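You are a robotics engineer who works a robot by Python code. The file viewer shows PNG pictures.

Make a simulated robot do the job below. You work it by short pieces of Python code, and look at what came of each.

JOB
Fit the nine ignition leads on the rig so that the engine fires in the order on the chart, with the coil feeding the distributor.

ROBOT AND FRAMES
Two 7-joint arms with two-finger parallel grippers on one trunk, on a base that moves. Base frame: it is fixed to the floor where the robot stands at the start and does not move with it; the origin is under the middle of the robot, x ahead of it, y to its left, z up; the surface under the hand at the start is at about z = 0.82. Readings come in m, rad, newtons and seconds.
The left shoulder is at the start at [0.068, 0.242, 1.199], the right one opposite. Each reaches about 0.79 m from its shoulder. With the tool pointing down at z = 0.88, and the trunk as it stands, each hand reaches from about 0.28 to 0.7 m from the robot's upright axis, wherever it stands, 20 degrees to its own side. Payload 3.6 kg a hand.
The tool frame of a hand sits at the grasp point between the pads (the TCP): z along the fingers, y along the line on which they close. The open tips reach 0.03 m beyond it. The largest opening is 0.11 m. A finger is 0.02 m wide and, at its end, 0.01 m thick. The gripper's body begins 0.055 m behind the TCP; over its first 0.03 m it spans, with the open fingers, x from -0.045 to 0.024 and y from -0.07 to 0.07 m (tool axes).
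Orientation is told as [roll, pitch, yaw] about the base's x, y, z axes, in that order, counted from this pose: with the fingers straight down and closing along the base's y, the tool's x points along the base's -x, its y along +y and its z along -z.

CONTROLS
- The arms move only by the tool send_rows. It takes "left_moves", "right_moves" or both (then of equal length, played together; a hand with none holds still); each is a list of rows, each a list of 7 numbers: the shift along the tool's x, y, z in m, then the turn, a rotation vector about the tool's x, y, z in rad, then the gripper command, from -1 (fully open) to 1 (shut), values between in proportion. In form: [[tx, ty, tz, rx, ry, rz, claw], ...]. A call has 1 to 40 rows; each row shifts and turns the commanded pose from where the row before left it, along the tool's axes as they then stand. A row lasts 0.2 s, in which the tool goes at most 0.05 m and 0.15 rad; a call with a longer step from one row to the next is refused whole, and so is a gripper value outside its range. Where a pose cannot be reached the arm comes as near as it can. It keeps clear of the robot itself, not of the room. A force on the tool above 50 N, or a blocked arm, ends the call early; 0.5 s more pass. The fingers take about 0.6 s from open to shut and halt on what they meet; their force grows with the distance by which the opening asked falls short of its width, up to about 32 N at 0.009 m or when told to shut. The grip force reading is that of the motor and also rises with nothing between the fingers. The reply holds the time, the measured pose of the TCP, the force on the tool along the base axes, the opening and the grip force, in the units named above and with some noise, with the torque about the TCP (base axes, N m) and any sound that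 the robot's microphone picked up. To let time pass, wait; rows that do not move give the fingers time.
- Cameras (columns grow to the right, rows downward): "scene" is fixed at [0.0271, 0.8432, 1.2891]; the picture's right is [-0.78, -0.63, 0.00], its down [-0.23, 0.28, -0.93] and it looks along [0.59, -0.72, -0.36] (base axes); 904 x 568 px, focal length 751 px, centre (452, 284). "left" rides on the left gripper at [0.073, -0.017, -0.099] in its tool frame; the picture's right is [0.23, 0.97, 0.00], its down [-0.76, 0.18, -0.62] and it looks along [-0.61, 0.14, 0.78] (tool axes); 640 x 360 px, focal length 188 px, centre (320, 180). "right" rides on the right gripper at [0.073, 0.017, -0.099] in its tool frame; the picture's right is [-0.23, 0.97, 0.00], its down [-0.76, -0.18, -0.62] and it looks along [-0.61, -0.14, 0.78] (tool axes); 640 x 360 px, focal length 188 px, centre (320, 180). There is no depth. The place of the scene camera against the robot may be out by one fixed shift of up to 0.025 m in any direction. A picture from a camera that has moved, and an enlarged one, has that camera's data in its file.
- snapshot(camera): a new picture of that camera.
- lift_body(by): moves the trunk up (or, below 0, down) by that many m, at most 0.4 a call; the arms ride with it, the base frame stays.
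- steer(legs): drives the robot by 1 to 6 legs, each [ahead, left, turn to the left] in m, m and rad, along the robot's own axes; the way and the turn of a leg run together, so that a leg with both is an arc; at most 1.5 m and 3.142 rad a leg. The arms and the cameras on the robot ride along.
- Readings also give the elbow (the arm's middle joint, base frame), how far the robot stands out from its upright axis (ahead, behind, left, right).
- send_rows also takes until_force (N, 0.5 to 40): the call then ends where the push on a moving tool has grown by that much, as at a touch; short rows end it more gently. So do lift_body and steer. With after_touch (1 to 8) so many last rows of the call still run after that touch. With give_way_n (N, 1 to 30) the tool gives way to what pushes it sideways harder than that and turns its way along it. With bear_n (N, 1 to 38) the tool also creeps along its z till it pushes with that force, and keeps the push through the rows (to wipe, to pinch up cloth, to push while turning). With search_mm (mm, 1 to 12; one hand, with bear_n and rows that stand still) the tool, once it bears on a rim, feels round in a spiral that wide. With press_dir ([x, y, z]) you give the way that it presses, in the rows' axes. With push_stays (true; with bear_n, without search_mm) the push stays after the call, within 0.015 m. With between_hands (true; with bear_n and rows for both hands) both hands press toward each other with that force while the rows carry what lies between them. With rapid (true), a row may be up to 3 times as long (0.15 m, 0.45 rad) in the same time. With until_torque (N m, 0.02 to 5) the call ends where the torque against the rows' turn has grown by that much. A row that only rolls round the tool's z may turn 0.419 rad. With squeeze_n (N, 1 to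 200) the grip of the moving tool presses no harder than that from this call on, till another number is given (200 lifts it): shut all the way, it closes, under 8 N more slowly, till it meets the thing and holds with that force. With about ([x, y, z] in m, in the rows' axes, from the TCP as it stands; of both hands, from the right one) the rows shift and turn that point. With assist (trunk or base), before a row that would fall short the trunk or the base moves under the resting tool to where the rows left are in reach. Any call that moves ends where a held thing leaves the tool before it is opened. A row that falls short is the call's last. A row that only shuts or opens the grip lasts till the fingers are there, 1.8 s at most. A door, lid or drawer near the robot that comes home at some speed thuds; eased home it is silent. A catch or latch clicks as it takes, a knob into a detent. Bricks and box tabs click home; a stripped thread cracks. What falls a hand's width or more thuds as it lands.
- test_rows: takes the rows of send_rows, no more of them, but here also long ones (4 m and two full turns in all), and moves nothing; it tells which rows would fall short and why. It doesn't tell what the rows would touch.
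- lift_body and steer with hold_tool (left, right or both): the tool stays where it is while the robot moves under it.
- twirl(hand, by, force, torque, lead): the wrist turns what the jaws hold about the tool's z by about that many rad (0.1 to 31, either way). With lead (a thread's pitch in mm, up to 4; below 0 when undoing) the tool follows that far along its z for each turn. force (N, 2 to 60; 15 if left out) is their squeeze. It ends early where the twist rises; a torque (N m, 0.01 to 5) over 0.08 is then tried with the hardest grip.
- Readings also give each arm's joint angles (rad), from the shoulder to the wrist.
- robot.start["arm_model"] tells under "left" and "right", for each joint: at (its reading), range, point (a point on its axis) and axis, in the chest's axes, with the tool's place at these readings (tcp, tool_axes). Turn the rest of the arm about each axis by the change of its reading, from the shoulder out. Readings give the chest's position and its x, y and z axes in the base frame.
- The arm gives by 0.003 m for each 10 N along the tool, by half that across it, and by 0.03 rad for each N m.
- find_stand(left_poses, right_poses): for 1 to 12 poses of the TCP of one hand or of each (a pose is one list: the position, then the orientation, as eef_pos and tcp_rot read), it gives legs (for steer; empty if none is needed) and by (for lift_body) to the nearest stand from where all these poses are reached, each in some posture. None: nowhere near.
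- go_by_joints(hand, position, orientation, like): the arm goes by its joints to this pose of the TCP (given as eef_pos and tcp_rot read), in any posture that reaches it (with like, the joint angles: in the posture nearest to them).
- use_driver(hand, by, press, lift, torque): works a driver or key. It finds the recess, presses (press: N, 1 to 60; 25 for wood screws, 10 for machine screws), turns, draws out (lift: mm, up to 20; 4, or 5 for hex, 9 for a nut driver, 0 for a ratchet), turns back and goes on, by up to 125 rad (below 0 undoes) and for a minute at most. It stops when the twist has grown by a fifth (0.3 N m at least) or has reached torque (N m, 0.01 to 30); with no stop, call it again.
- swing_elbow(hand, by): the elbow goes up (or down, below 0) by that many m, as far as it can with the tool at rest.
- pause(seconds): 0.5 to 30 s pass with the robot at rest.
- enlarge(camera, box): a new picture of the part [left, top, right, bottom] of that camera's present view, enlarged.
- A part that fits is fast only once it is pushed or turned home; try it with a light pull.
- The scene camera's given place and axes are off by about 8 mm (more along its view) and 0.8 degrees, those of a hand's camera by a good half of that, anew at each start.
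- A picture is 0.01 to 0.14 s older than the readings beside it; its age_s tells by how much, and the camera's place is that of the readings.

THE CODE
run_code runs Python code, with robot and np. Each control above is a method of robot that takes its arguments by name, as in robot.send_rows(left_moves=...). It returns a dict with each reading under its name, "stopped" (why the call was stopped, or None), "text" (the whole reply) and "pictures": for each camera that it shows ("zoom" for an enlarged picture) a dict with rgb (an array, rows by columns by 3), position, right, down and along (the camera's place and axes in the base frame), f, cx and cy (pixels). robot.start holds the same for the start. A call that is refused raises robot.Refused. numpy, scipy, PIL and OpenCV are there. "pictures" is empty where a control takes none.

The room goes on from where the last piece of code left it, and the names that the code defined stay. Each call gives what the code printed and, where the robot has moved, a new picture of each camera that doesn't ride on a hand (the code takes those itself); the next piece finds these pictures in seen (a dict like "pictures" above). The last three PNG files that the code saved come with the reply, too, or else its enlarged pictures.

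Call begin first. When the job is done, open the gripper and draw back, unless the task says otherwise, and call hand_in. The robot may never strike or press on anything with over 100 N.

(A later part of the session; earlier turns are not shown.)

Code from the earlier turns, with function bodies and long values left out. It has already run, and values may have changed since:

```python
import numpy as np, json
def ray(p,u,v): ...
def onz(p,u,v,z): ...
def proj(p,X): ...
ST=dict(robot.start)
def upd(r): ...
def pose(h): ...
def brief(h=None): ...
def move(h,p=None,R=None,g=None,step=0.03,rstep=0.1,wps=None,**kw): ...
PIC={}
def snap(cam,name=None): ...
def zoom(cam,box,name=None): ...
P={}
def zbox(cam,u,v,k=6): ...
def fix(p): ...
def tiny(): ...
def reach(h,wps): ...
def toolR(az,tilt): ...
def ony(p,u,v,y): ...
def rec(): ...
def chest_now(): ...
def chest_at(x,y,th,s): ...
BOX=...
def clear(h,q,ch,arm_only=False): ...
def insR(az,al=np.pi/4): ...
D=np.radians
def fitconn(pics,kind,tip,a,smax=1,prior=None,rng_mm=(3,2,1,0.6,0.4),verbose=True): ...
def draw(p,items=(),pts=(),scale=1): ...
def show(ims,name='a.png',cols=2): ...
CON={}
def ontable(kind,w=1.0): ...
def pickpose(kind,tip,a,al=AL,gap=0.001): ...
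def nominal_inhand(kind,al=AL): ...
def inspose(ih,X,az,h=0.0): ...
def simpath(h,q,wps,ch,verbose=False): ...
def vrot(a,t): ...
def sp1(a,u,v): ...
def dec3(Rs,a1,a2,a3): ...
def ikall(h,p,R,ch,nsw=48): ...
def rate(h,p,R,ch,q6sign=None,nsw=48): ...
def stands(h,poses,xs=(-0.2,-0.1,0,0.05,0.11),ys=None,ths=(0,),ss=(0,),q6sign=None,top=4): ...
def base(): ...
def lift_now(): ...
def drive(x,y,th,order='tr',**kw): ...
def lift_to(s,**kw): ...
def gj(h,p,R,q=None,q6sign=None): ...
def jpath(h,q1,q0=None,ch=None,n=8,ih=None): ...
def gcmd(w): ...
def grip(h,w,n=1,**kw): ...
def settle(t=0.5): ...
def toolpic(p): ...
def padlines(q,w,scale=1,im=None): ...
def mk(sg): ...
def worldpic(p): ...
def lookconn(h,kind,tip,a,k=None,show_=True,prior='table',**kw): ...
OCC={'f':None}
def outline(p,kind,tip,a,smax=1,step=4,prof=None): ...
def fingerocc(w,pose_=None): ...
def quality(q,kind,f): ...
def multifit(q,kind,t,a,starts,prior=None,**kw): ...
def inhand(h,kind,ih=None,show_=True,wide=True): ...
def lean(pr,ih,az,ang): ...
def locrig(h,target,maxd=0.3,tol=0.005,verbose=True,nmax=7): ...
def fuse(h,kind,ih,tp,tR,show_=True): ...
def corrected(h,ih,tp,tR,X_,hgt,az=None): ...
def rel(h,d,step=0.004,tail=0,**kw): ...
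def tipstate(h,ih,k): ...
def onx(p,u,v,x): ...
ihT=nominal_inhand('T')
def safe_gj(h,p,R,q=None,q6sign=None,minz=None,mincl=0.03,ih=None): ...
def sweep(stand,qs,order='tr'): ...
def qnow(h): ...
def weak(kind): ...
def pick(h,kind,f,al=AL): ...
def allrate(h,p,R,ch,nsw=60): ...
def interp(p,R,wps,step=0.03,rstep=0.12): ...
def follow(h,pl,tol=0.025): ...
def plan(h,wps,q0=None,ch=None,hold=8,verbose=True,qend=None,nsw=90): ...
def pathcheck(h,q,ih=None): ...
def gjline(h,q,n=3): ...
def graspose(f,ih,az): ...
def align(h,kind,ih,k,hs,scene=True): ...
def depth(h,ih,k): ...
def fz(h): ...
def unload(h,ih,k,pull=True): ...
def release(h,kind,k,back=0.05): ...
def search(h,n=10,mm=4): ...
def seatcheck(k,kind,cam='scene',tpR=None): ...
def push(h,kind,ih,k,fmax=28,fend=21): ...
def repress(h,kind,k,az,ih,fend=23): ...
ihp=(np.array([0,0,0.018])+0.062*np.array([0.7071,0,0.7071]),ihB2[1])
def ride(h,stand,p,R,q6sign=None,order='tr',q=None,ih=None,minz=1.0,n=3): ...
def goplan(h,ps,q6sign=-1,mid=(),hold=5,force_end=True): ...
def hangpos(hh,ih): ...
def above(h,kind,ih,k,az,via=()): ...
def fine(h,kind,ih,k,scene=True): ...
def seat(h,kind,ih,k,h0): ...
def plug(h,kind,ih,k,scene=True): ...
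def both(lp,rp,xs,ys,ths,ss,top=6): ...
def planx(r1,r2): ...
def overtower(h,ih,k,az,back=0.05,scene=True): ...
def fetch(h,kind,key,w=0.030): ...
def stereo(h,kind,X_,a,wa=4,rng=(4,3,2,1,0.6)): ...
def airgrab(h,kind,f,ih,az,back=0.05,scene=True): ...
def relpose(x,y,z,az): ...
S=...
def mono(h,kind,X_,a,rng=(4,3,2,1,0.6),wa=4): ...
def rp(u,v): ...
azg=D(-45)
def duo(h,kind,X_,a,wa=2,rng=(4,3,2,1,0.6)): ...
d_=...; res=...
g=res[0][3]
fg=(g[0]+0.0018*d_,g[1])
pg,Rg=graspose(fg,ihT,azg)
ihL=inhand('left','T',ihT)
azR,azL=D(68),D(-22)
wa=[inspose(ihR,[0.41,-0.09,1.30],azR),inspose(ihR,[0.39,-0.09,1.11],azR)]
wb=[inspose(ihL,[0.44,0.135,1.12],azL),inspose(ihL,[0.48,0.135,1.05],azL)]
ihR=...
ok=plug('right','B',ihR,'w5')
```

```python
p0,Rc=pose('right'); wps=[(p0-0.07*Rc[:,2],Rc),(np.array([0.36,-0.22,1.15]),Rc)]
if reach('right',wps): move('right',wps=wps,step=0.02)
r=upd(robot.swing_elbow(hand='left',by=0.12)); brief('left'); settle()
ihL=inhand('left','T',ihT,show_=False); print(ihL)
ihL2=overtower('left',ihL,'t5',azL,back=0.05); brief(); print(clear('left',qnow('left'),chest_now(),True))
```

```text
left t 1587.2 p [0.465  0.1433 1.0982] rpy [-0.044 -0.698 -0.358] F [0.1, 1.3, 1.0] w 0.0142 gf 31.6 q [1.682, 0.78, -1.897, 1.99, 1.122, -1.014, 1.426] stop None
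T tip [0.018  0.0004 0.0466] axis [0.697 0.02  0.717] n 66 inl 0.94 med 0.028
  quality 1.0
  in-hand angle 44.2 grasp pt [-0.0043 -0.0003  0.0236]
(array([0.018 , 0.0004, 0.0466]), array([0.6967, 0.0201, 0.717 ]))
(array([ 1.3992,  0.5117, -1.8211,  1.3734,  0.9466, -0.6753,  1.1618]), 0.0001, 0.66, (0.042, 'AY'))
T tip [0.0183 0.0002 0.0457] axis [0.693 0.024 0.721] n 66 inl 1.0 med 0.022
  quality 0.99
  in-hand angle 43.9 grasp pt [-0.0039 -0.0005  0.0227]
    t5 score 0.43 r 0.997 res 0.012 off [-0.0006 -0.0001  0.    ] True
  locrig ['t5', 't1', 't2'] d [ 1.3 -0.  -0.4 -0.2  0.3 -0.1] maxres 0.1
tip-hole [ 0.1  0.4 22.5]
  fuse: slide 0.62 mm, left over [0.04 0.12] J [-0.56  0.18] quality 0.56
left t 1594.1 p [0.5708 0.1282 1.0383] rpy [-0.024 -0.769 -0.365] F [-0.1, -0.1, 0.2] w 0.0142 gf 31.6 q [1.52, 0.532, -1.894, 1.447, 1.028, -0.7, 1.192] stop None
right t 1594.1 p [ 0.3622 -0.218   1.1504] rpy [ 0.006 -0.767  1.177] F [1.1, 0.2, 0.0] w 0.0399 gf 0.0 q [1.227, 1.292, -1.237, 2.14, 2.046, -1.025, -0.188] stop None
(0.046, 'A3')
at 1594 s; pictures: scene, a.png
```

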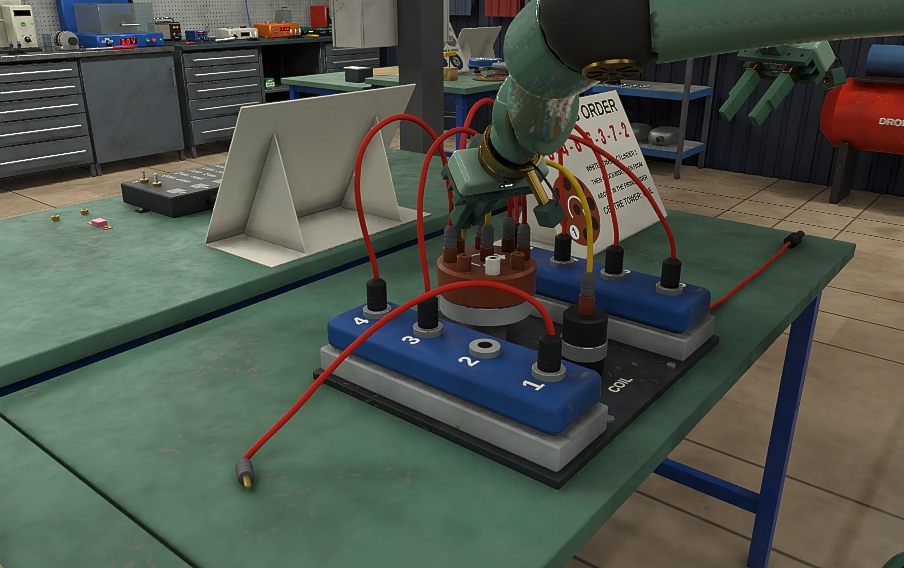

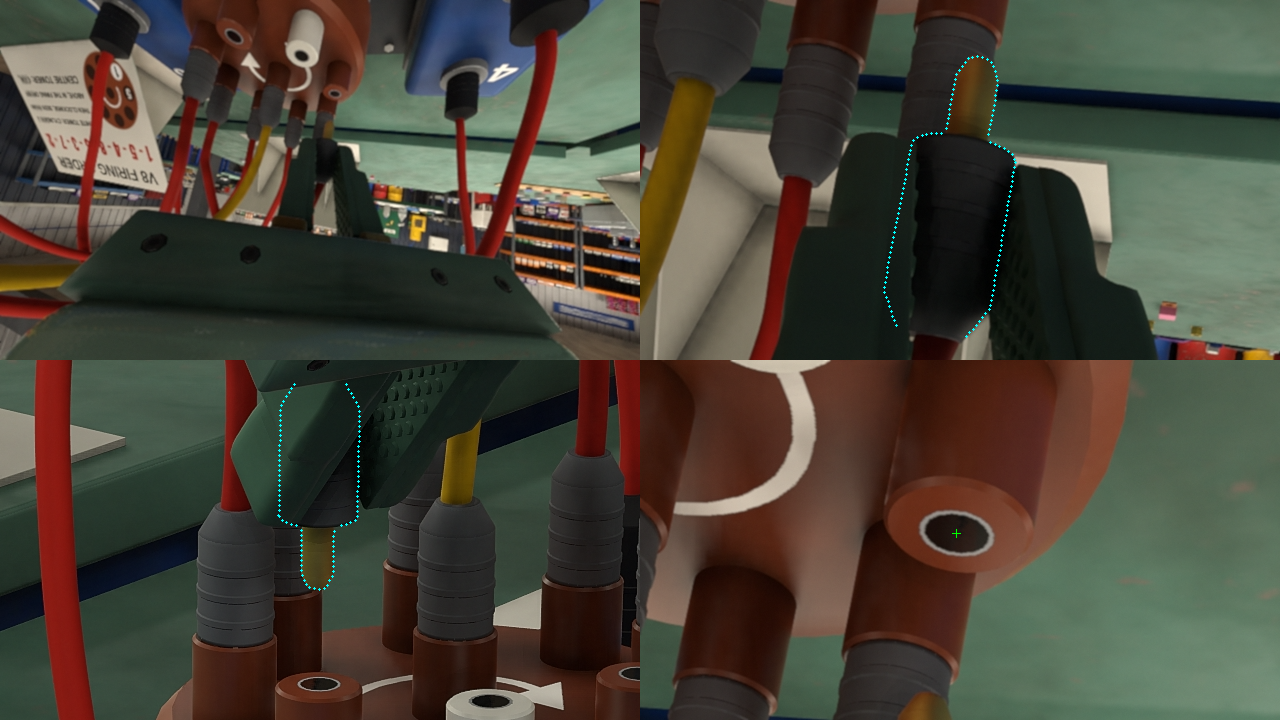

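```python
ok=plug('left','T',ihL2,'t5'); print(ok); brief()
if ok:
    p0,Rc=pose('left')
    wps=[(p0+[-0.05,0.035,0.04],Rc),(np.array([0.44,0.25,1.18]),Rc),(np.array([0.42,0.30,1.33]),Rc)]
    if reach('left',wps): move('left',wps=wps,step=0.015)
    settle(); show([seatcheck('t5','T'),seatcheck('tc','T'),seatcheck('w5','B'),draw(snap('left'))],cols=4)
```

```text
t5 score 0.43 r 0.997 res 0.012 off [-0.0006 -0.0001  0.    ] True
  locrig ['t5', 't1', 't2'] d [ 1.3 -0.  -0.4 -0.2  0.3 -0.2] maxres 0.1
tip-hole [ 0.1  0.4 22.5] axis [ 0.005  0.005 -1.   ]
  fuse: slide 0.65 mm, left over [0.04 0.12] J [-0.56  0.18] quality 0.56
    t5 score 0.31 r 0.988 res 0.015 off [ 0.0004 -0.0003  0.    ] True
  locrig ['t5', 't1', 't2'] d [ 0.7  0.1 -0.5 -0.6  1.2  1. ] maxres 0.2
tip-hole [-0.7  0.4 10.2] axis [-0.002 -0.    -1.   ]
    t5 score 0.29 r 0.992 res 0.01 off [-0.002   0.0008  0.    ] True
  locrig ['t5', 't1', 't2'] d [ 0.3 -0.4  1.  -0.7  0.7  1.6] maxres 0.3
final tip-hole [-1.  -0.4  7.6] [-0.003 -0.001 -1.   ]
tip-hole [-0.1  0.3 -3. ] F [-0.9, 0.9, 1.7] T [0.02, 0.01, -0.05] w 0.0142
   d 9.8 F [-2.4, 2.5, 6.4]
   d 10.5 F [-0.4, 2.8, 9.3]
   d 14.7 F [-2.3, 3.7, 9.5]
  >> heard: snap
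   d 16.3 F [-1.6, 3.1, 12.2]
   d 16.2 F [-3.2, 3.2, 17.8]
snap True
tip-hole [  0.9   0.1 -16.2] F [-2.3, 1.5, -3.7] T [0.15, 0.21, -0.02] w 0.0142
True
left t 1611.2 p [0.5404 0.1426 1.0387] rpy [-0.037 -0.764 -0.36 ] F [-0.6, 0.0, 0.1] w 0.0244 gf 0.1 q [1.508, 0.635, -1.873, 1.613, 0.956, -0.766, 1.281] stop None
right t 1611.2 p [ 0.3608 -0.2184  1.1499] rpy [ 0.006 -0.768  1.177] F [0.8, -0.1, 0.5] w 0.0399 gf 0.0 q [1.225, 1.292, -1.237, 2.14, 2.046, -1.023, -0.19] stop None
t5 scene gap mm 0.06 quality 0.97
tc scene gap mm 0.02 quality 0.89
w5 scene gap mm -0.09 quality 1.0
at 1617 s; pictures: scene
```

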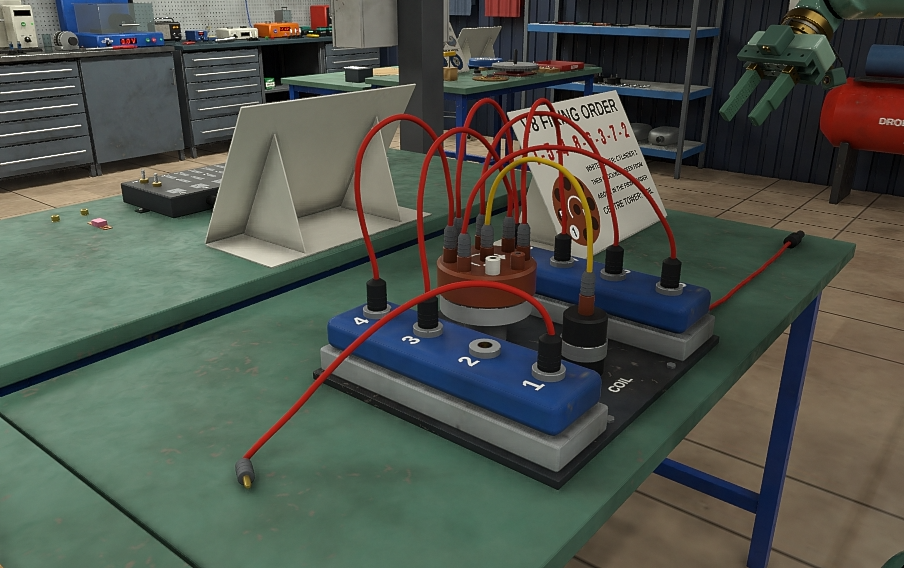

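```python
BOX['A5a']=((0.48,0.0,0.8),(0.60,0.125,1.13)); BOX['A5b']=((0.385,-0.095,0.8),(0.49,0.01,1.12))
qs=fix(zoom('scene',zbox('scene',247,468))); pl_=worldpic(snap('left'))
Xa=onz(S,247,487,0.823); print(Xa, proj(pl_,Xa))
show([draw(qs),draw(pl_,pts=[Xa])])
```

```text
[0.5774 0.4868 0.823 ] [ 520.4639 -100.2198]
at 1617 s; pictures: a.png
```

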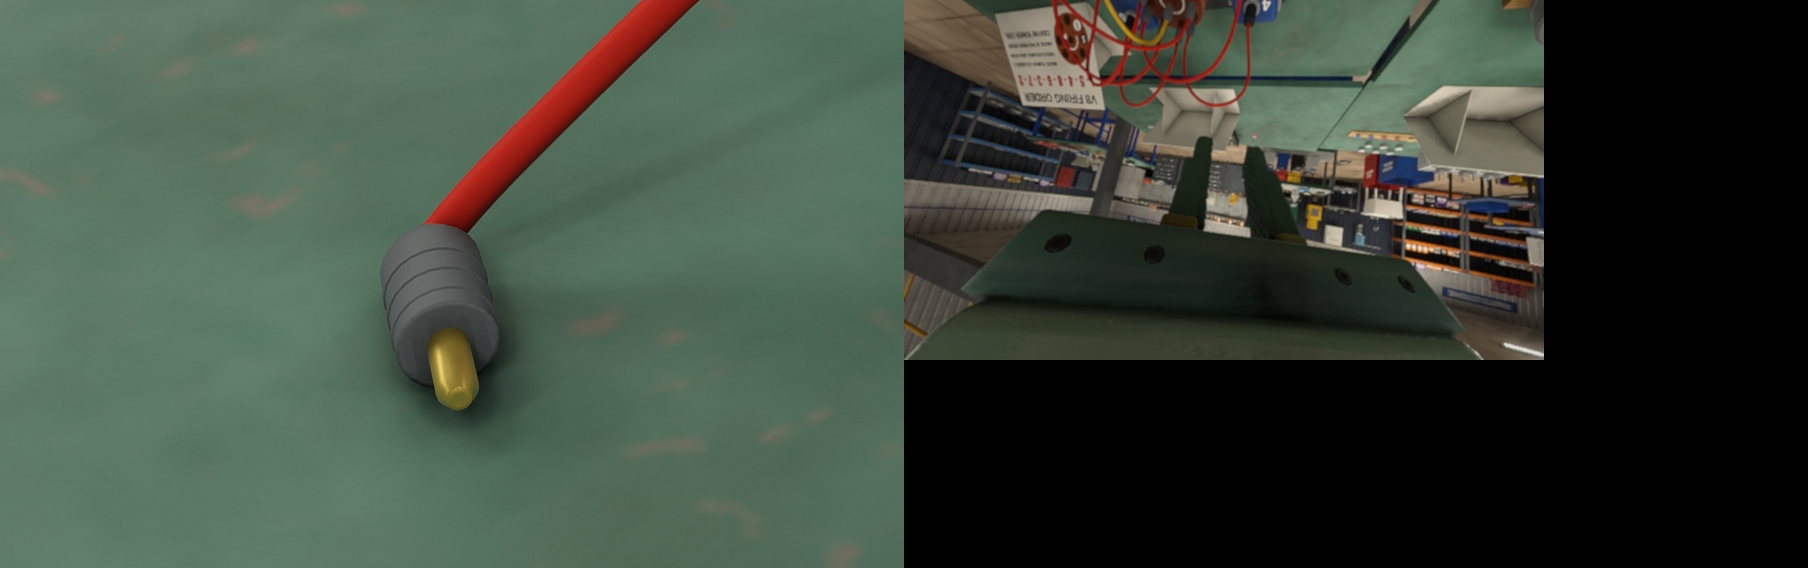

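```python
t0=onz(qs,458,397,0.828); b0=onz(qs,433,268,0.8285); a0=(t0-b0)/np.linalg.norm(t0-b0); print(t0,b0,a0,np.linalg.norm(t0-b0))
fa=fitconn([qs],'T',t0,a0,prior=ontable('T',3),rng_mm=(3,2,1,0.6)); print(quality(qs,'T',fa),np.degrees(np.arctan2(fa[1][1],fa[1][0])))
# cable in the vertical plane from w1 to the terminal's back
back=fa[0]-0.0456*fa[1]; dvec=back[:2]-P['w1'][:2]; nrm=np.array([-dvec[1],dvec[0],0]); nrm/=np.linalg.norm(nrm)
for uv in[(552,330),(535,300),(510,287),(470,283),(430,293),(390,317),(350,350),(300,402),(262,443)]:
    o,d=ray(S,*uv); t=((P['w1']-o)@nrm)/(d@nrm); print(uv,(o+t*d).round(3))
show([draw(qs,[('T',*fa)])])
```

```text
[0.571  0.4897 0.828 ] [0.6036 0.4706 0.8285] [-0.8624  0.5061 -0.0132] 0.03781263090843186
T tip [0.5699 0.4903 0.8285] axis [-0.868  0.497 -0.001] n 111 inl 0.85 med 0.056
0.7548548579216003 150.19385870176936
(552, 330) [0.39  0.224 0.959]
(535, 300) [0.404 0.238 0.994]
(510, 287) [0.422 0.258 1.01 ]
(470, 283) [0.449 0.289 1.017]
(430, 293) [0.476 0.319 1.008]
(390, 317) [0.504 0.35  0.984]
(350, 350) [0.531 0.38  0.951]
(300, 402) [0.567 0.42  0.895]
(262, 443) [0.595 0.452 0.85 ]
at 1617 s; pictures: a.png
```

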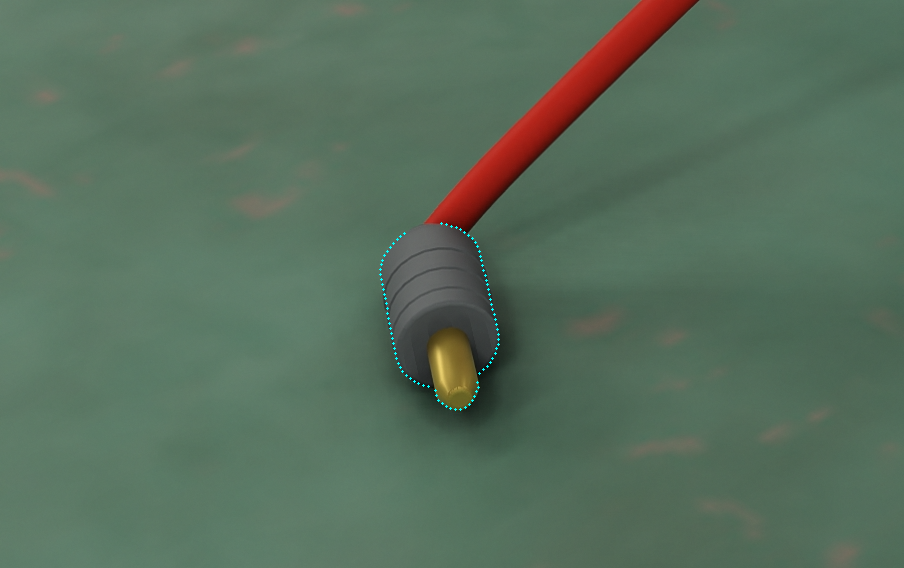

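```python
CON['aT']=fa
for k in('arch1','arch1b','arch1c'): BOX.pop(k,None)
BOX['arch1']=((0.38,0.21,0.8),(0.48,0.32,1.02)); BOX['arch1b']=((0.47,0.31,0.8),(0.54,0.39,1.0)); BOX['arch1c']=((0.53,0.38,0.8),(0.61,0.47,0.93))
wps=[(np.array([0.36,0.085,1.20]),insR(0,D(35)))]
print(simpath('left',qnow('left'),wps,chest_now()))
if reach('left',wps):
    move('left',wps=wps,step=0.02); settle(); pl_=worldpic(snap('left')); ps_=fix(snap('scene'))
    pts=[ony(S,u_,v_,0.07) for u_,v_ in[(488,215),(490,190),(500,170),(515,161),(533,159),(555,166),(573,183),(586,210),(591,240),(590,270)]]
    print(np.round(pts,3))
    show([draw(pl_,pts=pts,scale=2)])
```

```text
(array([ 2.0438,  0.4852, -1.8737,  2.2666,  1.6861, -1.6608,  2.3432]), 0.0, 0.19, (0.187, 'scam'))
[[0.589 0.07  1.013]
 [0.587 0.07  1.047]
 [0.572 0.07  1.076]
 [0.549 0.07  1.09 ]
 [0.522 0.07  1.097]
 [0.49  0.07  1.092]
 [0.464 0.07  1.076]
 [0.444 0.07  1.046]
 [0.434 0.07  1.01 ]
 [0.433 0.07  0.972]]
at 1621 s; pictures: scene, a.png
```

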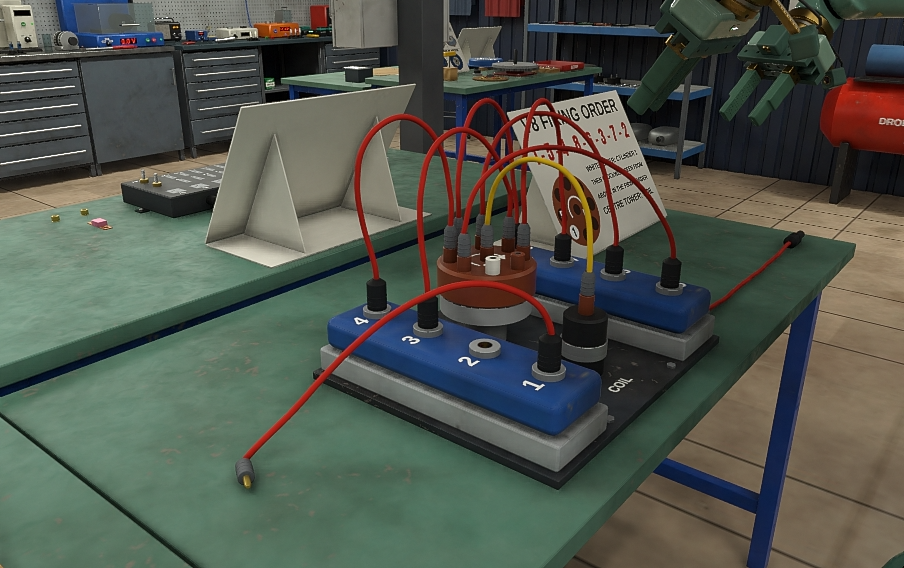

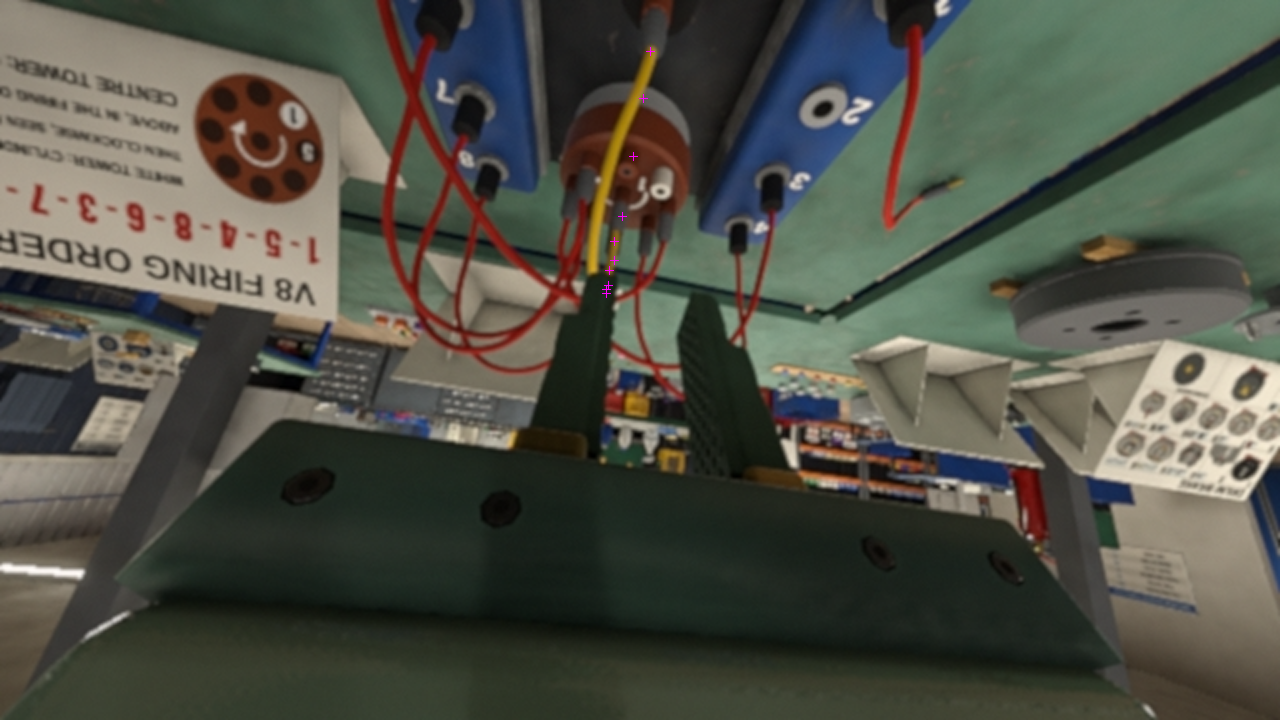

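```python
def vpose(tip,az,gap=0.0015,st=0.024):
    ah=np.array([np.cos(az),np.sin(az),0]); c=np.array(tip)-st*ah; c[2]=0.82+gap+0.03
    return c,toolR(az,0)
aznew=D(-7); an=np.array([np.cos(aznew),np.sin(aznew),0]); tipn=np.array([0.622,0.481,0.8285])+0.0456*an
az0=np.arctan2(fa[1][1],fa[1][0])
bx={k:BOX.pop(k) for k in('arch1','arch1b','arch1c')}
poses=[vpose(fa[0],az0),vpose(tipn,aznew),pickpose('T',tipn,an),inspose(ihT,[0.48,0.27,1.12],D(-65)),inspose(ihT,P['t1'],D(-55),-0.016),inspose(ihp,P['w3'],D(-77),-0.04)]
o=stands('left',poses,xs=(0.0,0.05,0.10),ys=(0.1,0.2,0.29),ths=(-30,-15,0),ss=(0.0,0.1),q6sign=-1,top=5)
BOX.update(bx); tiny()
```

```text
0.63 (0.05, 0.1, 0, 0.0) (array([ 1.2,  0.9, -1.3,  1.3,  1.8, -1.7,  0.4]), 1.07, 0.159) (array([ 1.1,  0.6, -0.9,  0.9,  1.6, -1.8, -2.5]), 0.49, 0.165) (array([ 0.9,  1.1, -1.2,  1.6,  0.8, -0.7, -2.2]), 0.66, 0.129) (array([ 1.3,  1.1, -0.7,  2.2,  2.2, -1.5,  0.4]), 0.44, 0.179) (array([ 0.9,  0.5, -0.9,  2. ,  1.3, -1.6,  0.6]), 0.74, 0.086) (array([ 1.1,  0.9, -1.1,  1.8,  1.9, -1.1, -0.4]), 0.92, 0.148)
0.61 (0.0, 0.29, -15, 0.0) (array([ 1.5,  0.9, -1.8,  1.4,  1.9, -1.4,  0.8]), 0.81, 0.154) (array([ 1.4,  0.7, -1.6,  1.1,  1.9, -1.5, -2.2]), 0.84, 0.152) (array([ 1.1,  1.1, -1.5,  1.8,  0.6, -1. , -1.5]), 1.03, 0.093) (array([ 2.3,  1. , -1.9,  2.2,  1.9, -0.9,  0.7]), 0.42, 0.182) (array([ 1. ,  0.2, -0.9,  1.7,  1.1, -1.5,  0.8]), 0.64, 0.076) (array([ 1.2,  0.7, -1.2,  1.7,  1.6, -1. ,  0. ]), 0.97, 0.11)
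0.59 (0.05, 0.2, 0, 0.0) (array([ 1.3,  0.7, -1.4,  1.4,  1.8, -1.7,  0.6]), 1.07, 0.125) (array([ 1.2,  0.5, -1.1,  1. ,  1.7, -1.8, -2.3]), 0.75, 0.129) (array([ 1.1,  1. , -1.5,  1.7,  0.6, -0.9, -1.7]), 0.87, 0.096) (array([ 2.3,  0.9, -1.9,  2.2,  2.1, -0.8,  0.4]), 0.4, 0.165) (array([ 1.2,  0.3, -1.3,  1.8,  1.2, -1.3,  0.9]), 0.7, 0.076) (array([ 1.2,  0.6, -1.3,  1.7,  1.7, -1. , -0.1]), 1.0, 0.122)
0.57 (0.05, 0.29, 0, 0.0) (array([ 1.4,  0.6, -1.5,  1.4,  1.8, -1.6,  0.8]), 0.95, 0.112) (array([ 1.5,  0.4, -1.7,  1. ,  2. , -1.5, -2.2]), 0.79, 0.153) (array([ 1.3,  0.8, -1.7,  1.8,  0.6, -1.1, -1.5]), 0.88, 0.087) (array([ 2.2,  0.6, -1.8,  2.2,  1.8, -0.8,  0.7]), 0.53, 0.172) (array([ 1.5,  0.1, -1.5,  1.6,  1.2, -1.1,  1. ]), 0.45, 0.071) (array([ 1.3,  0.4, -1.4,  1.6,  1.6, -0.9,  0. ]), 0.8, 0.114)
0.52 (0.0, 0.2, -15, 0.0) (array([ 1.4,  1.1, -1.6,  1.4,  1.9, -1.4,  0.6]), 0.93, 0.164) (array([ 0.9,  0.7, -0.5,  1.1,  1.5, -2. , -2.3]), 0.73, 0.128) (array([ 0.7,  1.2, -1. ,  1.8,  0.6, -0.8, -1.8]), 0.81, 0.104) (array([ 2.6,  1.3, -2.2,  2.3,  2.1, -1. ,  0.4]), 0.34, 0.162) (array([ 0.9,  0.5, -0.8,  1.9,  1.2, -1.6,  0.8]), 0.86, 0.079) (array([ 1. ,  0.9, -1. ,  1.8,  1.8, -1. , -0.2]), 1.03, 0.122)
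at 1621 s; pictures: z.png
```

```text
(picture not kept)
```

```python
wps=[(np.array([0.34,-0.36,1.36]),insR(D(60)))]
print(simpath('right',qnow('right'),wps,chest_now()))
if reach('right',wps): move('right',wps=wps,step=0.03)
p0,Rc=pose('left'); move('left',p0+[0.03,0.10,0.10],Rc,step=0.03)
stA=(0.03,0.25,-10)
pv,Rv=vpose(fa[0],az0)
r=rate('left',pv,Rv,chest_at(0.03,0.25,D(-10),0.03),-1); print(r)
qv=simpath('left',r[1],[(pv+[0,0,0.33],Rv,chest_at(0.03,0.25,D(-10),0.03))],chest_at(0.03,0.25,D(-10),0.03),verbose=True)[0]
jpath('left',qv,n=4); print(sweep(stA,{'left':qv,'right':qnow('right')},'tr'),sweep(stA,{'left':qv,'right':qnow('right')},'rt'))
tiny()
```

```text
(array([ 1.6511,  1.4746, -1.0077,  1.8477,  2.7236, -1.7593,  0.027 ]), 0.0, 0.14, (0.276, 'A6b'))
(1.0, array([ 1.2829,  0.8357, -1.561 ,  1.4077,  1.7721, -1.4786,  0.6901]), 1.0, 0.1, array([0.3787, 0.6491, 1.1397]))
    [ 2.    0.88 -1.59  1.5   2.58 -2.28  1.11] 0.0 0.28 (0.064, 'arch1b')
   [0.388 0.183 1.299] z [ 0.58  0.   -0.82] (0.231, 'A7')
   [0.411 0.216 1.305] z [ 0.47  0.07 -0.88] (0.223, 'A7')
   [0.427 0.251 1.306] z [ 0.34  0.09 -0.94] (0.223, 'A3')
   [0.436 0.286 1.304] z [ 0.2   0.06 -0.98] (0.214, 'A3')
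   [0.44  0.322 1.298] z [ 0.06  0.   -1.  ] (0.206, 'A3')
{'left': (0.131, 'scam'), 'right': (0.222, 'A7')} {'left': (0.181, 'A4'), 'right': (0.283, 'A6b')}
at 1625 s; pictures: scene, z.png
```

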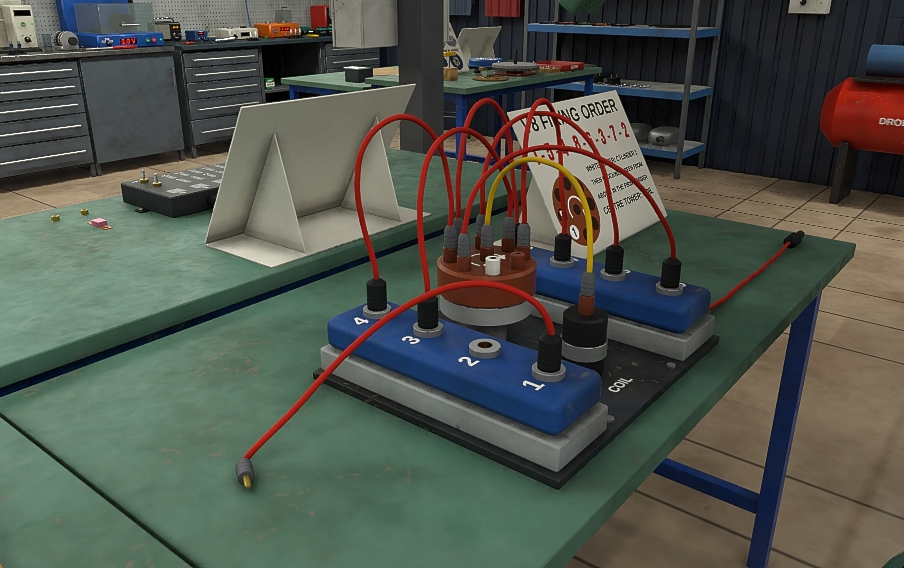

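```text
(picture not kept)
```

```python
if ride('left',stA,None,None,order='rt',q=qv,n=2):
    lift_to(0.03); grip('left',0.030)
    wps=[(pv+[0,0,0.10],Rv)]; print(simpath('left',qnow('left'),wps+[(pv,Rv)],chest_now(),verbose=True))
    if reach('left',wps):
        move('left',wps=wps,step=0.02); settle()
        OCC['f']=fingerocc(ST['left_width'],pose('left'))
        try: f=lookconn('left','T',*fa,rng_mm=(4,3,2,1,0.6))
        finally: OCC['f']=None
brief()
```

```text
sweep {'left': (0.181, 'A4'), 'right': (0.283, 'A6b')} path (1.268, (0.206, 'A3'), 0.448)
base [ 0.0292  0.2539 -0.183 ] None
lift 0.03 None
    [ 1.57  0.91 -1.7   1.56  1.99 -1.62  0.81] 0.0 0.35 (0.114, 'arch1b')
    [ 1.36  0.83 -1.69  1.4   1.8  -1.4   0.68] 0.0 0.35 (0.05, 'arch1b')
(array([ 1.3569,  0.8254, -1.689 ,  1.3996,  1.8041, -1.4032,  0.6829]), 0.0, 0.35, (0.05, 'arch1b'))
T tip [0.5697 0.4896 0.8285] axis [-0.868  0.496  0.   ] n 136 inl 0.99 med 0.01
left t 1637.3 p [0.5924 0.4766 0.9507] rpy [ 0.001  0.003 -0.523] F [0.5, -0.8, -0.5] w 0.0304 gf 0.1 q [1.587, 0.906, -1.717, 1.562, 1.993, -1.614, 0.808] stop None
right t 1637.3 p [ 0.3515 -0.1717  1.2711] rpy [-0.007 -0.781  0.868] F [-0.3, 1.1, -0.7] w 0.0399 gf 0.2 q [1.253, 1.503, -0.515, 1.902, 2.742, -1.801, 0.072] stop None
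at 1637 s; pictures: scene, a.png
```

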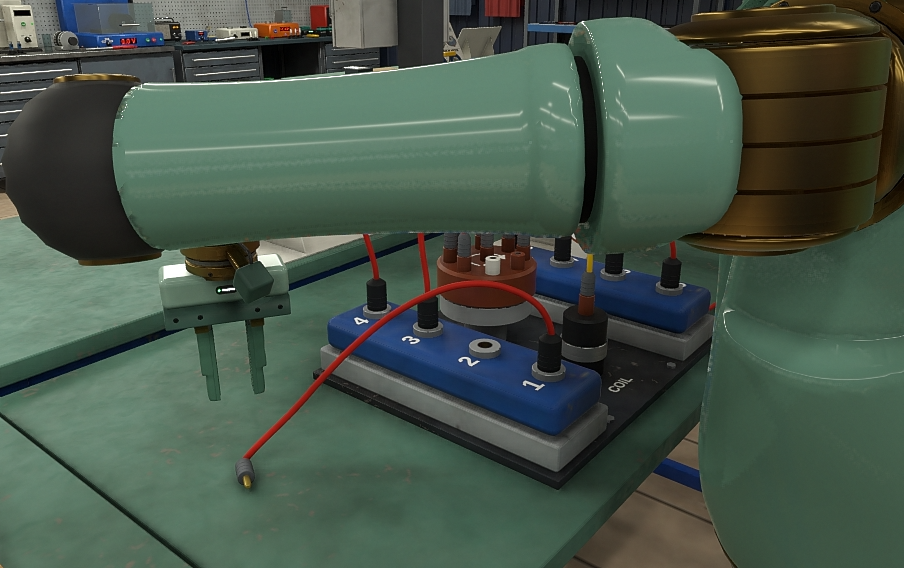

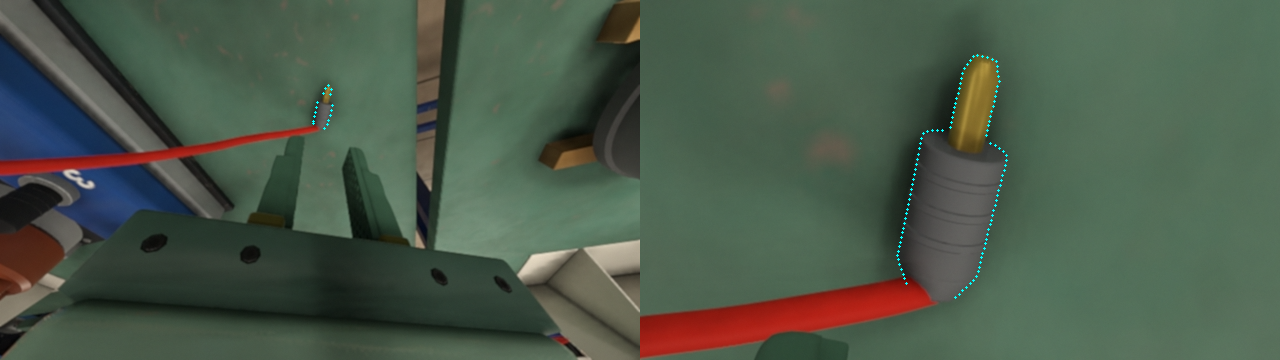

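```python
az0=np.arctan2(f[1][1],f[1][0]); pv,Rv=vpose(f[0],az0,st=0.023)
grip('left',0.026)
move('left',pv+[0,0,0.025],Rv,step=0.012); settle()
OCC['f']=fingerocc(ST['left_width'],pose('left'))
try: f2=lookconn('left','T',*f,prior=weak('T'))
finally: OCC['f']=None
a1=draw(PIC['last'],[('T',*f2)])
if np.linalg.norm(f2[0]-f[0])<0.004:
    pv,Rv=vpose(f2[0],az0,st=0.023); move('left',pv+[0,0,0.004],Rv,step=0.005)
    r=rel('left',[0,0,-0.008],step=0.0015,until_force=2.5); p0,Rc=pose('left'); print('tips z',p0[2]-0.03,ST['left_contact_force'])
    if r['stopped']: rel('left',[0,0,0.001])
    if p0[2]-0.03<0.825:
        grip('left',0.0); settle(); print('width',ST['left_width'])
show([a1,draw(zoom('left',[240,70,420,200]))])
```

```text
T tip [0.569  0.4902 0.8299] axis [-0.868  0.495  0.025] n 118 inl 0.94 med 0.007
  >> stopped in row 6 (left hand): the force on the tool changed by as much as was asked; the commanded pose now lies on the row's line, as far along as the tool got
tips z 0.8200999999999999 [-1.2, 0.7, -0.2]
width 0.0148
at 1645 s; pictures: scene, a.png
```

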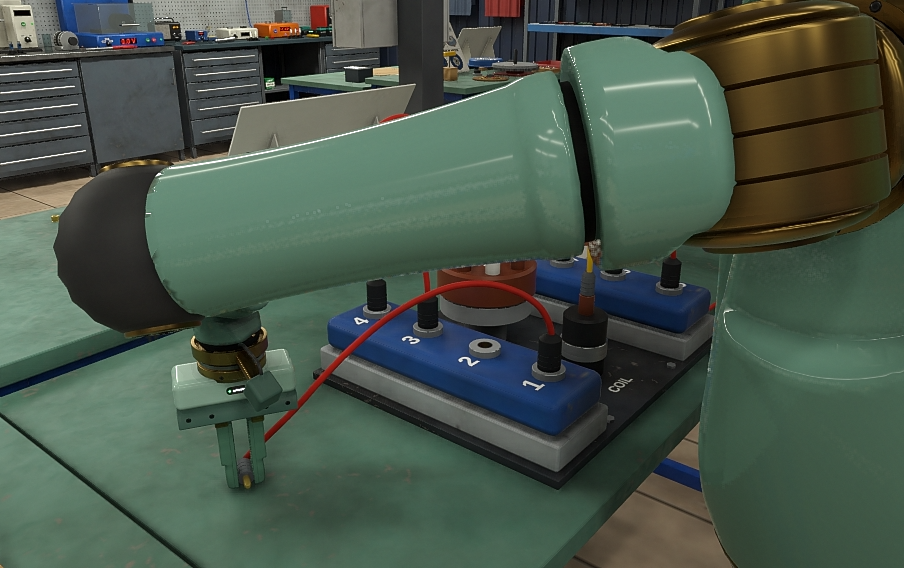

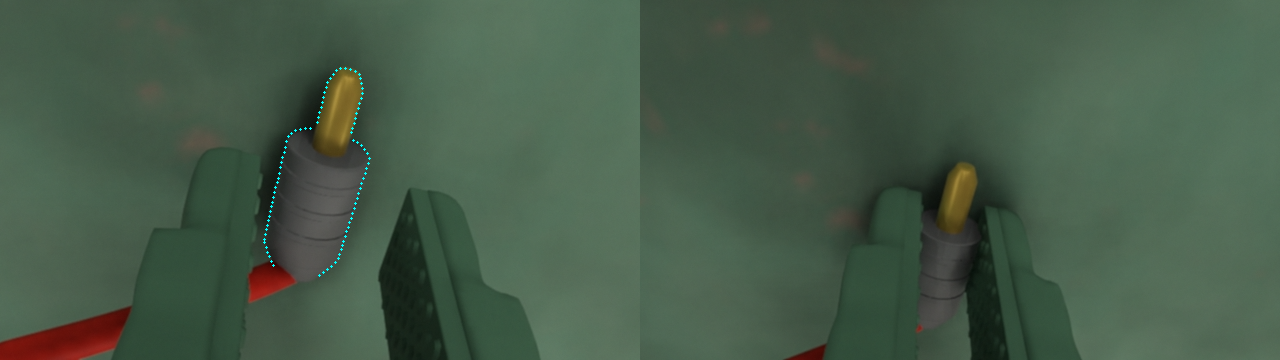

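```python
p0,Rc=pose('left'); ah=np.array([np.cos(az0),np.sin(az0),0]); b0=p0-0.0226*ah; b1=np.array([0.620,0.479,p0[2]])
wps=[(p0+[0,0,0.012],Rc)]
for t in np.linspace(0,1,7)[1:]:
    az=az0+t*(aznew-az0); wps.append((b0+t*(b1-b0)+0.0226*np.array([np.cos(az),np.sin(az),0])+[0,0,0.012],toolR(az,0)))
print(simpath('left',qnow('left'),wps,chest_now()))
if reach('left',wps):
    r=move('left',wps=wps,step=0.008,rstep=0.1); settle(); brief('left')
    r=rel('left',[0,0,-0.016],step=0.0015,until_force=2.5); p0,Rc=pose('left'); print('tips z',p0[2]-0.03)
    if r['stopped']: rel('left',[0,0,0.0005])
    grip('left',0.024); settle(1); a1=draw(snap('left'))
    rel('left',[0,0,0.05],step=0.006); settle(1)
    OCC['f']=fingerocc(ST['left_width'],pose('left'))
    try: f=lookconn('left','T',np.r_[b1[:2],0.8285]+0.0456*an,an,rng_mm=(4,3,2,1,0.6))
    finally: OCC['f']=None
```

```text
(array([ 1.2514,  0.6852, -1.3962,  1.1088,  1.7905, -1.5928, -2.1827]), 0.0002, 0.82, (0.055, 'arch1b'))
left t 1652.3 p [0.6426 0.4761 0.8621] rpy [ 0.    -0.002  3.024] F [0.6, 0.1, 0.2] w 0.0148 gf 32.9 q [1.293, 0.693, -1.478, 1.112, 1.826, -1.548, -2.19] stop None
  >> stopped in row 9 (left hand): the force on the tool changed by as much as was asked; the commanded pose now lies on the row's line, as far along as the tool got
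tips z 0.8219
T tip [0.6607 0.4727 0.8285] axis [ 0.989 -0.149  0.   ] n 52 inl 0.71 med 0.123
at 1660 s; pictures: scene, a.png
```

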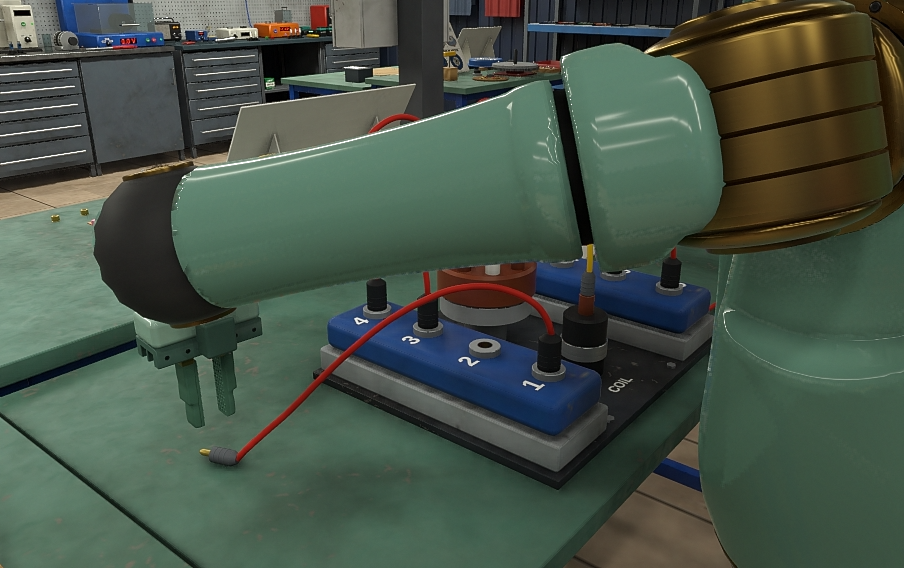

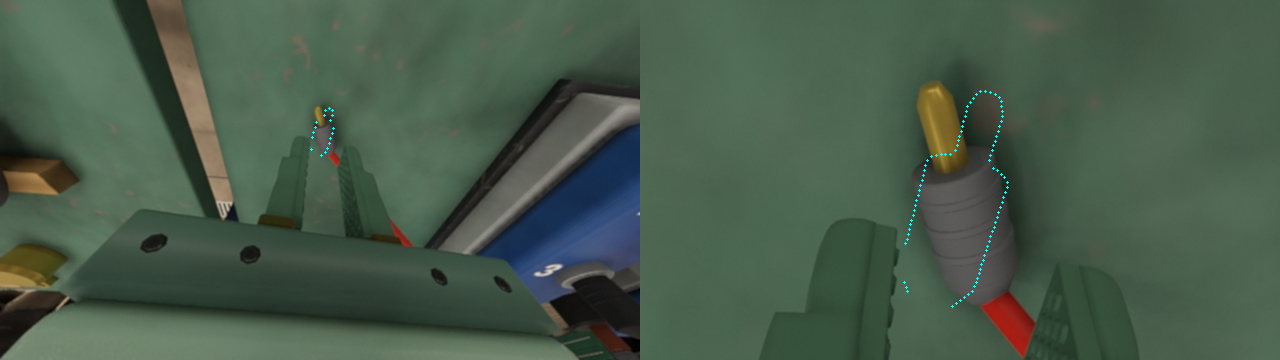

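```python
q=PIC['last']; t0=onz(q,933-640,90,0.8285); b0=onz(q,975-640,285,0.8285); a0=(t0-b0)/np.linalg.norm(t0-b0)
OCC['f']=fingerocc(ST['left_width'],pose('left'))
try: f=fitconn([q],'T',t0,a0,prior=weak('T'),rng_mm=(2,1,0.6)); print(quality(q,'T',f),np.degrees(np.arctan2(f[1][1],f[1][0])))
finally: OCC['f']=None
CON['aT']=f
back=f[0]-0.0456*f[1]; dvec=back[:2]-P['w1'][:2]; nrm=np.array([-dvec[1],dvec[0],0]); nrm/=np.linalg.norm(nrm); print(np.degrees(np.arctan2(dvec[1],dvec[0])),np.linalg.norm(dvec))
pp,Rp=pickpose('T',*f); pp5,Rp5=pickpose('T',*f,al=D(55))
for uv in[(245,451),(260,436),(280,418),(300,401),(325,375),(350,351),(390,319),(430,297),(470,287)]:
    o,d=ray(S,*uv); t=((P['w1']-o)@nrm)/(d@nrm); X=o+t*d; print(uv,X.round(3),'tool45',(Rp.T@(X-pp)).round(3),'tool55',(Rp5.T@(X-pp5)).round(3))
show([draw(q,[('T',*f)]),draw(fix(zoom('scene',zbox('scene',235,450,4))),[('T',*f)])])
```

```text
T tip [0.6619 0.4839 0.8308] axis [0.932 0.361 0.022] n 124 inl 0.98 med 0.029
0.8138860464096069 21.146320492689945
46.79344142775754 0.33353155899607684
(245, 451) [0.613 0.461 0.837] tool45 [-0.014  0.004  0.003] tool55 [-0.019  0.004  0.005]
(260, 436) [0.602 0.449 0.854] tool45 [-0.013  0.011 -0.019] tool55 [-0.021  0.011 -0.018]
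(280, 418) [0.587 0.432 0.874] tool45 [-0.013  0.021 -0.048] tool55 [-0.026  0.021 -0.046]
(300, 401) [0.572 0.417 0.893] tool45 [-0.013  0.03  -0.075] tool55 [-0.032  0.03  -0.073]
(325, 375) [0.553 0.397 0.921] tool45 [-0.011  0.042 -0.112] tool55 [-0.035  0.042 -0.11 ]
(350, 351) [0.535 0.377 0.947] tool45 [-0.009  0.054 -0.148] tool55 [-0.04   0.054 -0.145]
(390, 319) [0.506 0.347 0.981] tool45 [-0.012  0.072 -0.198] tool55 [-0.052  0.072 -0.194]
(430, 297) [0.478 0.317 1.003] tool45 [-0.023  0.089 -0.239] tool55 [-0.069  0.089 -0.233]
(470, 287) [0.45  0.288 1.011] tool45 [-0.042  0.107 -0.272] tool55 [-0.094  0.107 -0.261]
at 1660 s; pictures: a.png
```

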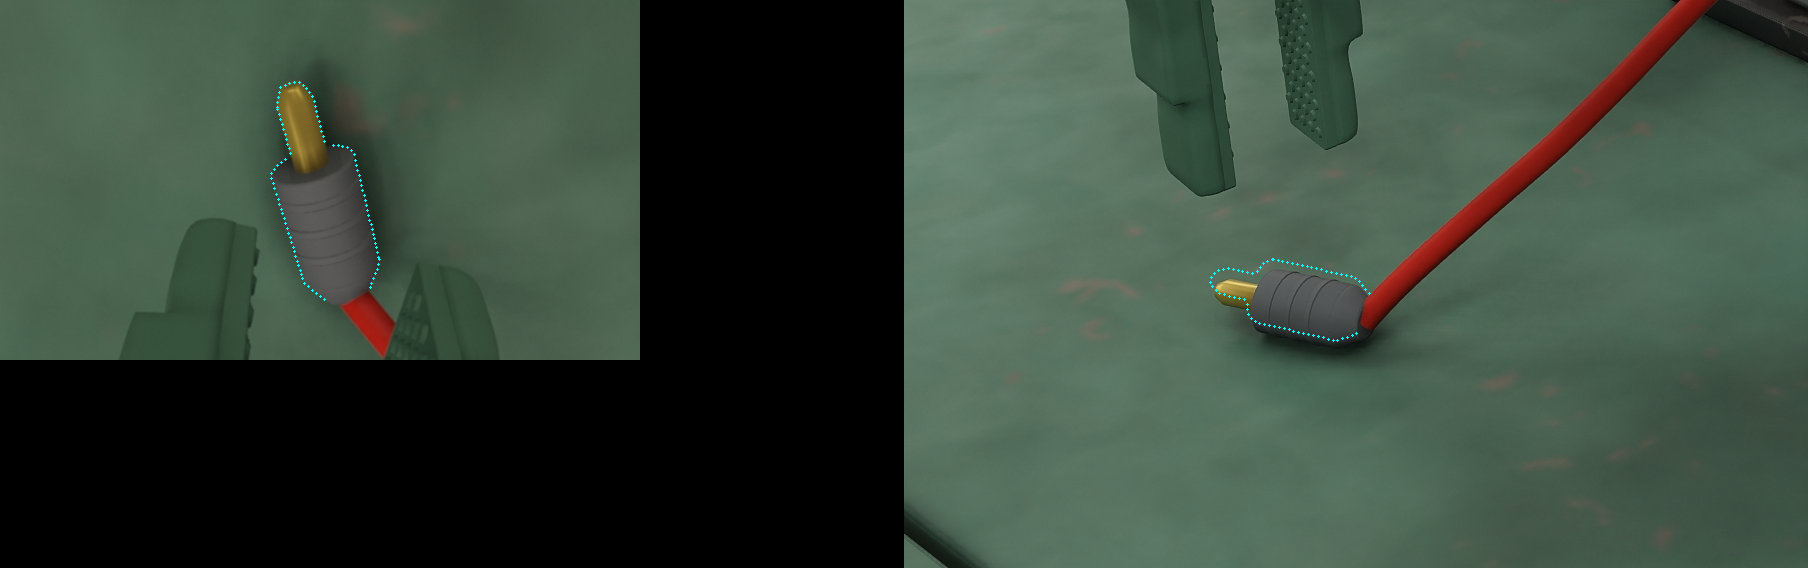

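```python
AL5=D(55)
def looktab(h,kind,f,rng=(3,2,1,0.6)):
    OCC['f']=fingerocc(ST[h+'_width'],pose(h))
    try:
        g=lookconn(h,kind,*f,prior=weak(kind),show_=False,rng_mm=rng); ql=quality(PIC['last'],kind,g)
    finally: OCC['f']=None
    print('  quality',round(ql,2),'az',np.degrees(np.arctan2(g[1][1],g[1][0])).round(1)); return g,ql,draw(PIC['last'],[(kind,*g)])
grip('left',0.030)
pp,Rp=pickpose('T',*f,al=AL5)
p0,Rc=pose('left')
wps=[(p0+[0,0.0,0.03],Rc),(pp+[0,0,0.07],Rp),(pp+[0,0,0.03],Rp)]
print(simpath('left',qnow('left'),wps+[(pp,Rp)],chest_now(),verbose=True)); ims=[]
if reach('left',wps):
    move('left',wps=wps,step=0.008,rstep=0.08); settle()
    g,ql,im=looktab('left','T',f); ims.append(im)
    if ql>0.6:
        pp,Rp=pickpose('T',*g,al=AL5); move('left',pp+[0,0,0.014],Rp,step=0.004); settle()
        g,ql,im=looktab('left','T',g); ims.append(im)
brief('left'); show(ims)
```

```text
[ 1.4   0.76 -1.45  1.25  1.94 -1.73 -2.06] 0.0 0.93 (0.122, 'arch1b')
    [ 1.28  0.89 -1.53  1.78  1.11 -1.6  -1.05] 0.0 0.73 (0.027, 'arch1b')
    [ 1.21  0.85 -1.55  1.7   1.01 -1.51 -1.06] 0.0 0.73 (-0.006, 'arch1b')
    [ 1.16  0.82 -1.56  1.63  0.94 -1.44 -1.06] 0.0 0.73 (-0.02, 'arch1b')
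(array([ 1.158 ,  0.8196, -1.5648,  1.6337,  0.937 , -1.4383, -1.063 ]), 0.0, 0.73, (-0.02, 'arch1b'))
T tip [0.6615 0.4844 0.8298] axis [ 0.931  0.364 -0.002] n 126 inl 0.96 med 0.009
  quality 0.82 az 21.4
T tip [0.6614 0.4843 0.8297] axis [ 0.932  0.362 -0.006] n 126 inl 0.98 med 0.013
  quality 0.74 az 21.2
left t 1667.6 p [0.6239 0.4696 0.8653] rpy [ 0.004  0.62  -2.772] F [0.6, 0.5, 0.1] w 0.0296 gf 0.0 q [1.199, 0.843, -1.593, 1.677, 0.96, -1.459, -1.04] stop None
at 1668 s; pictures: scene, a.png
```

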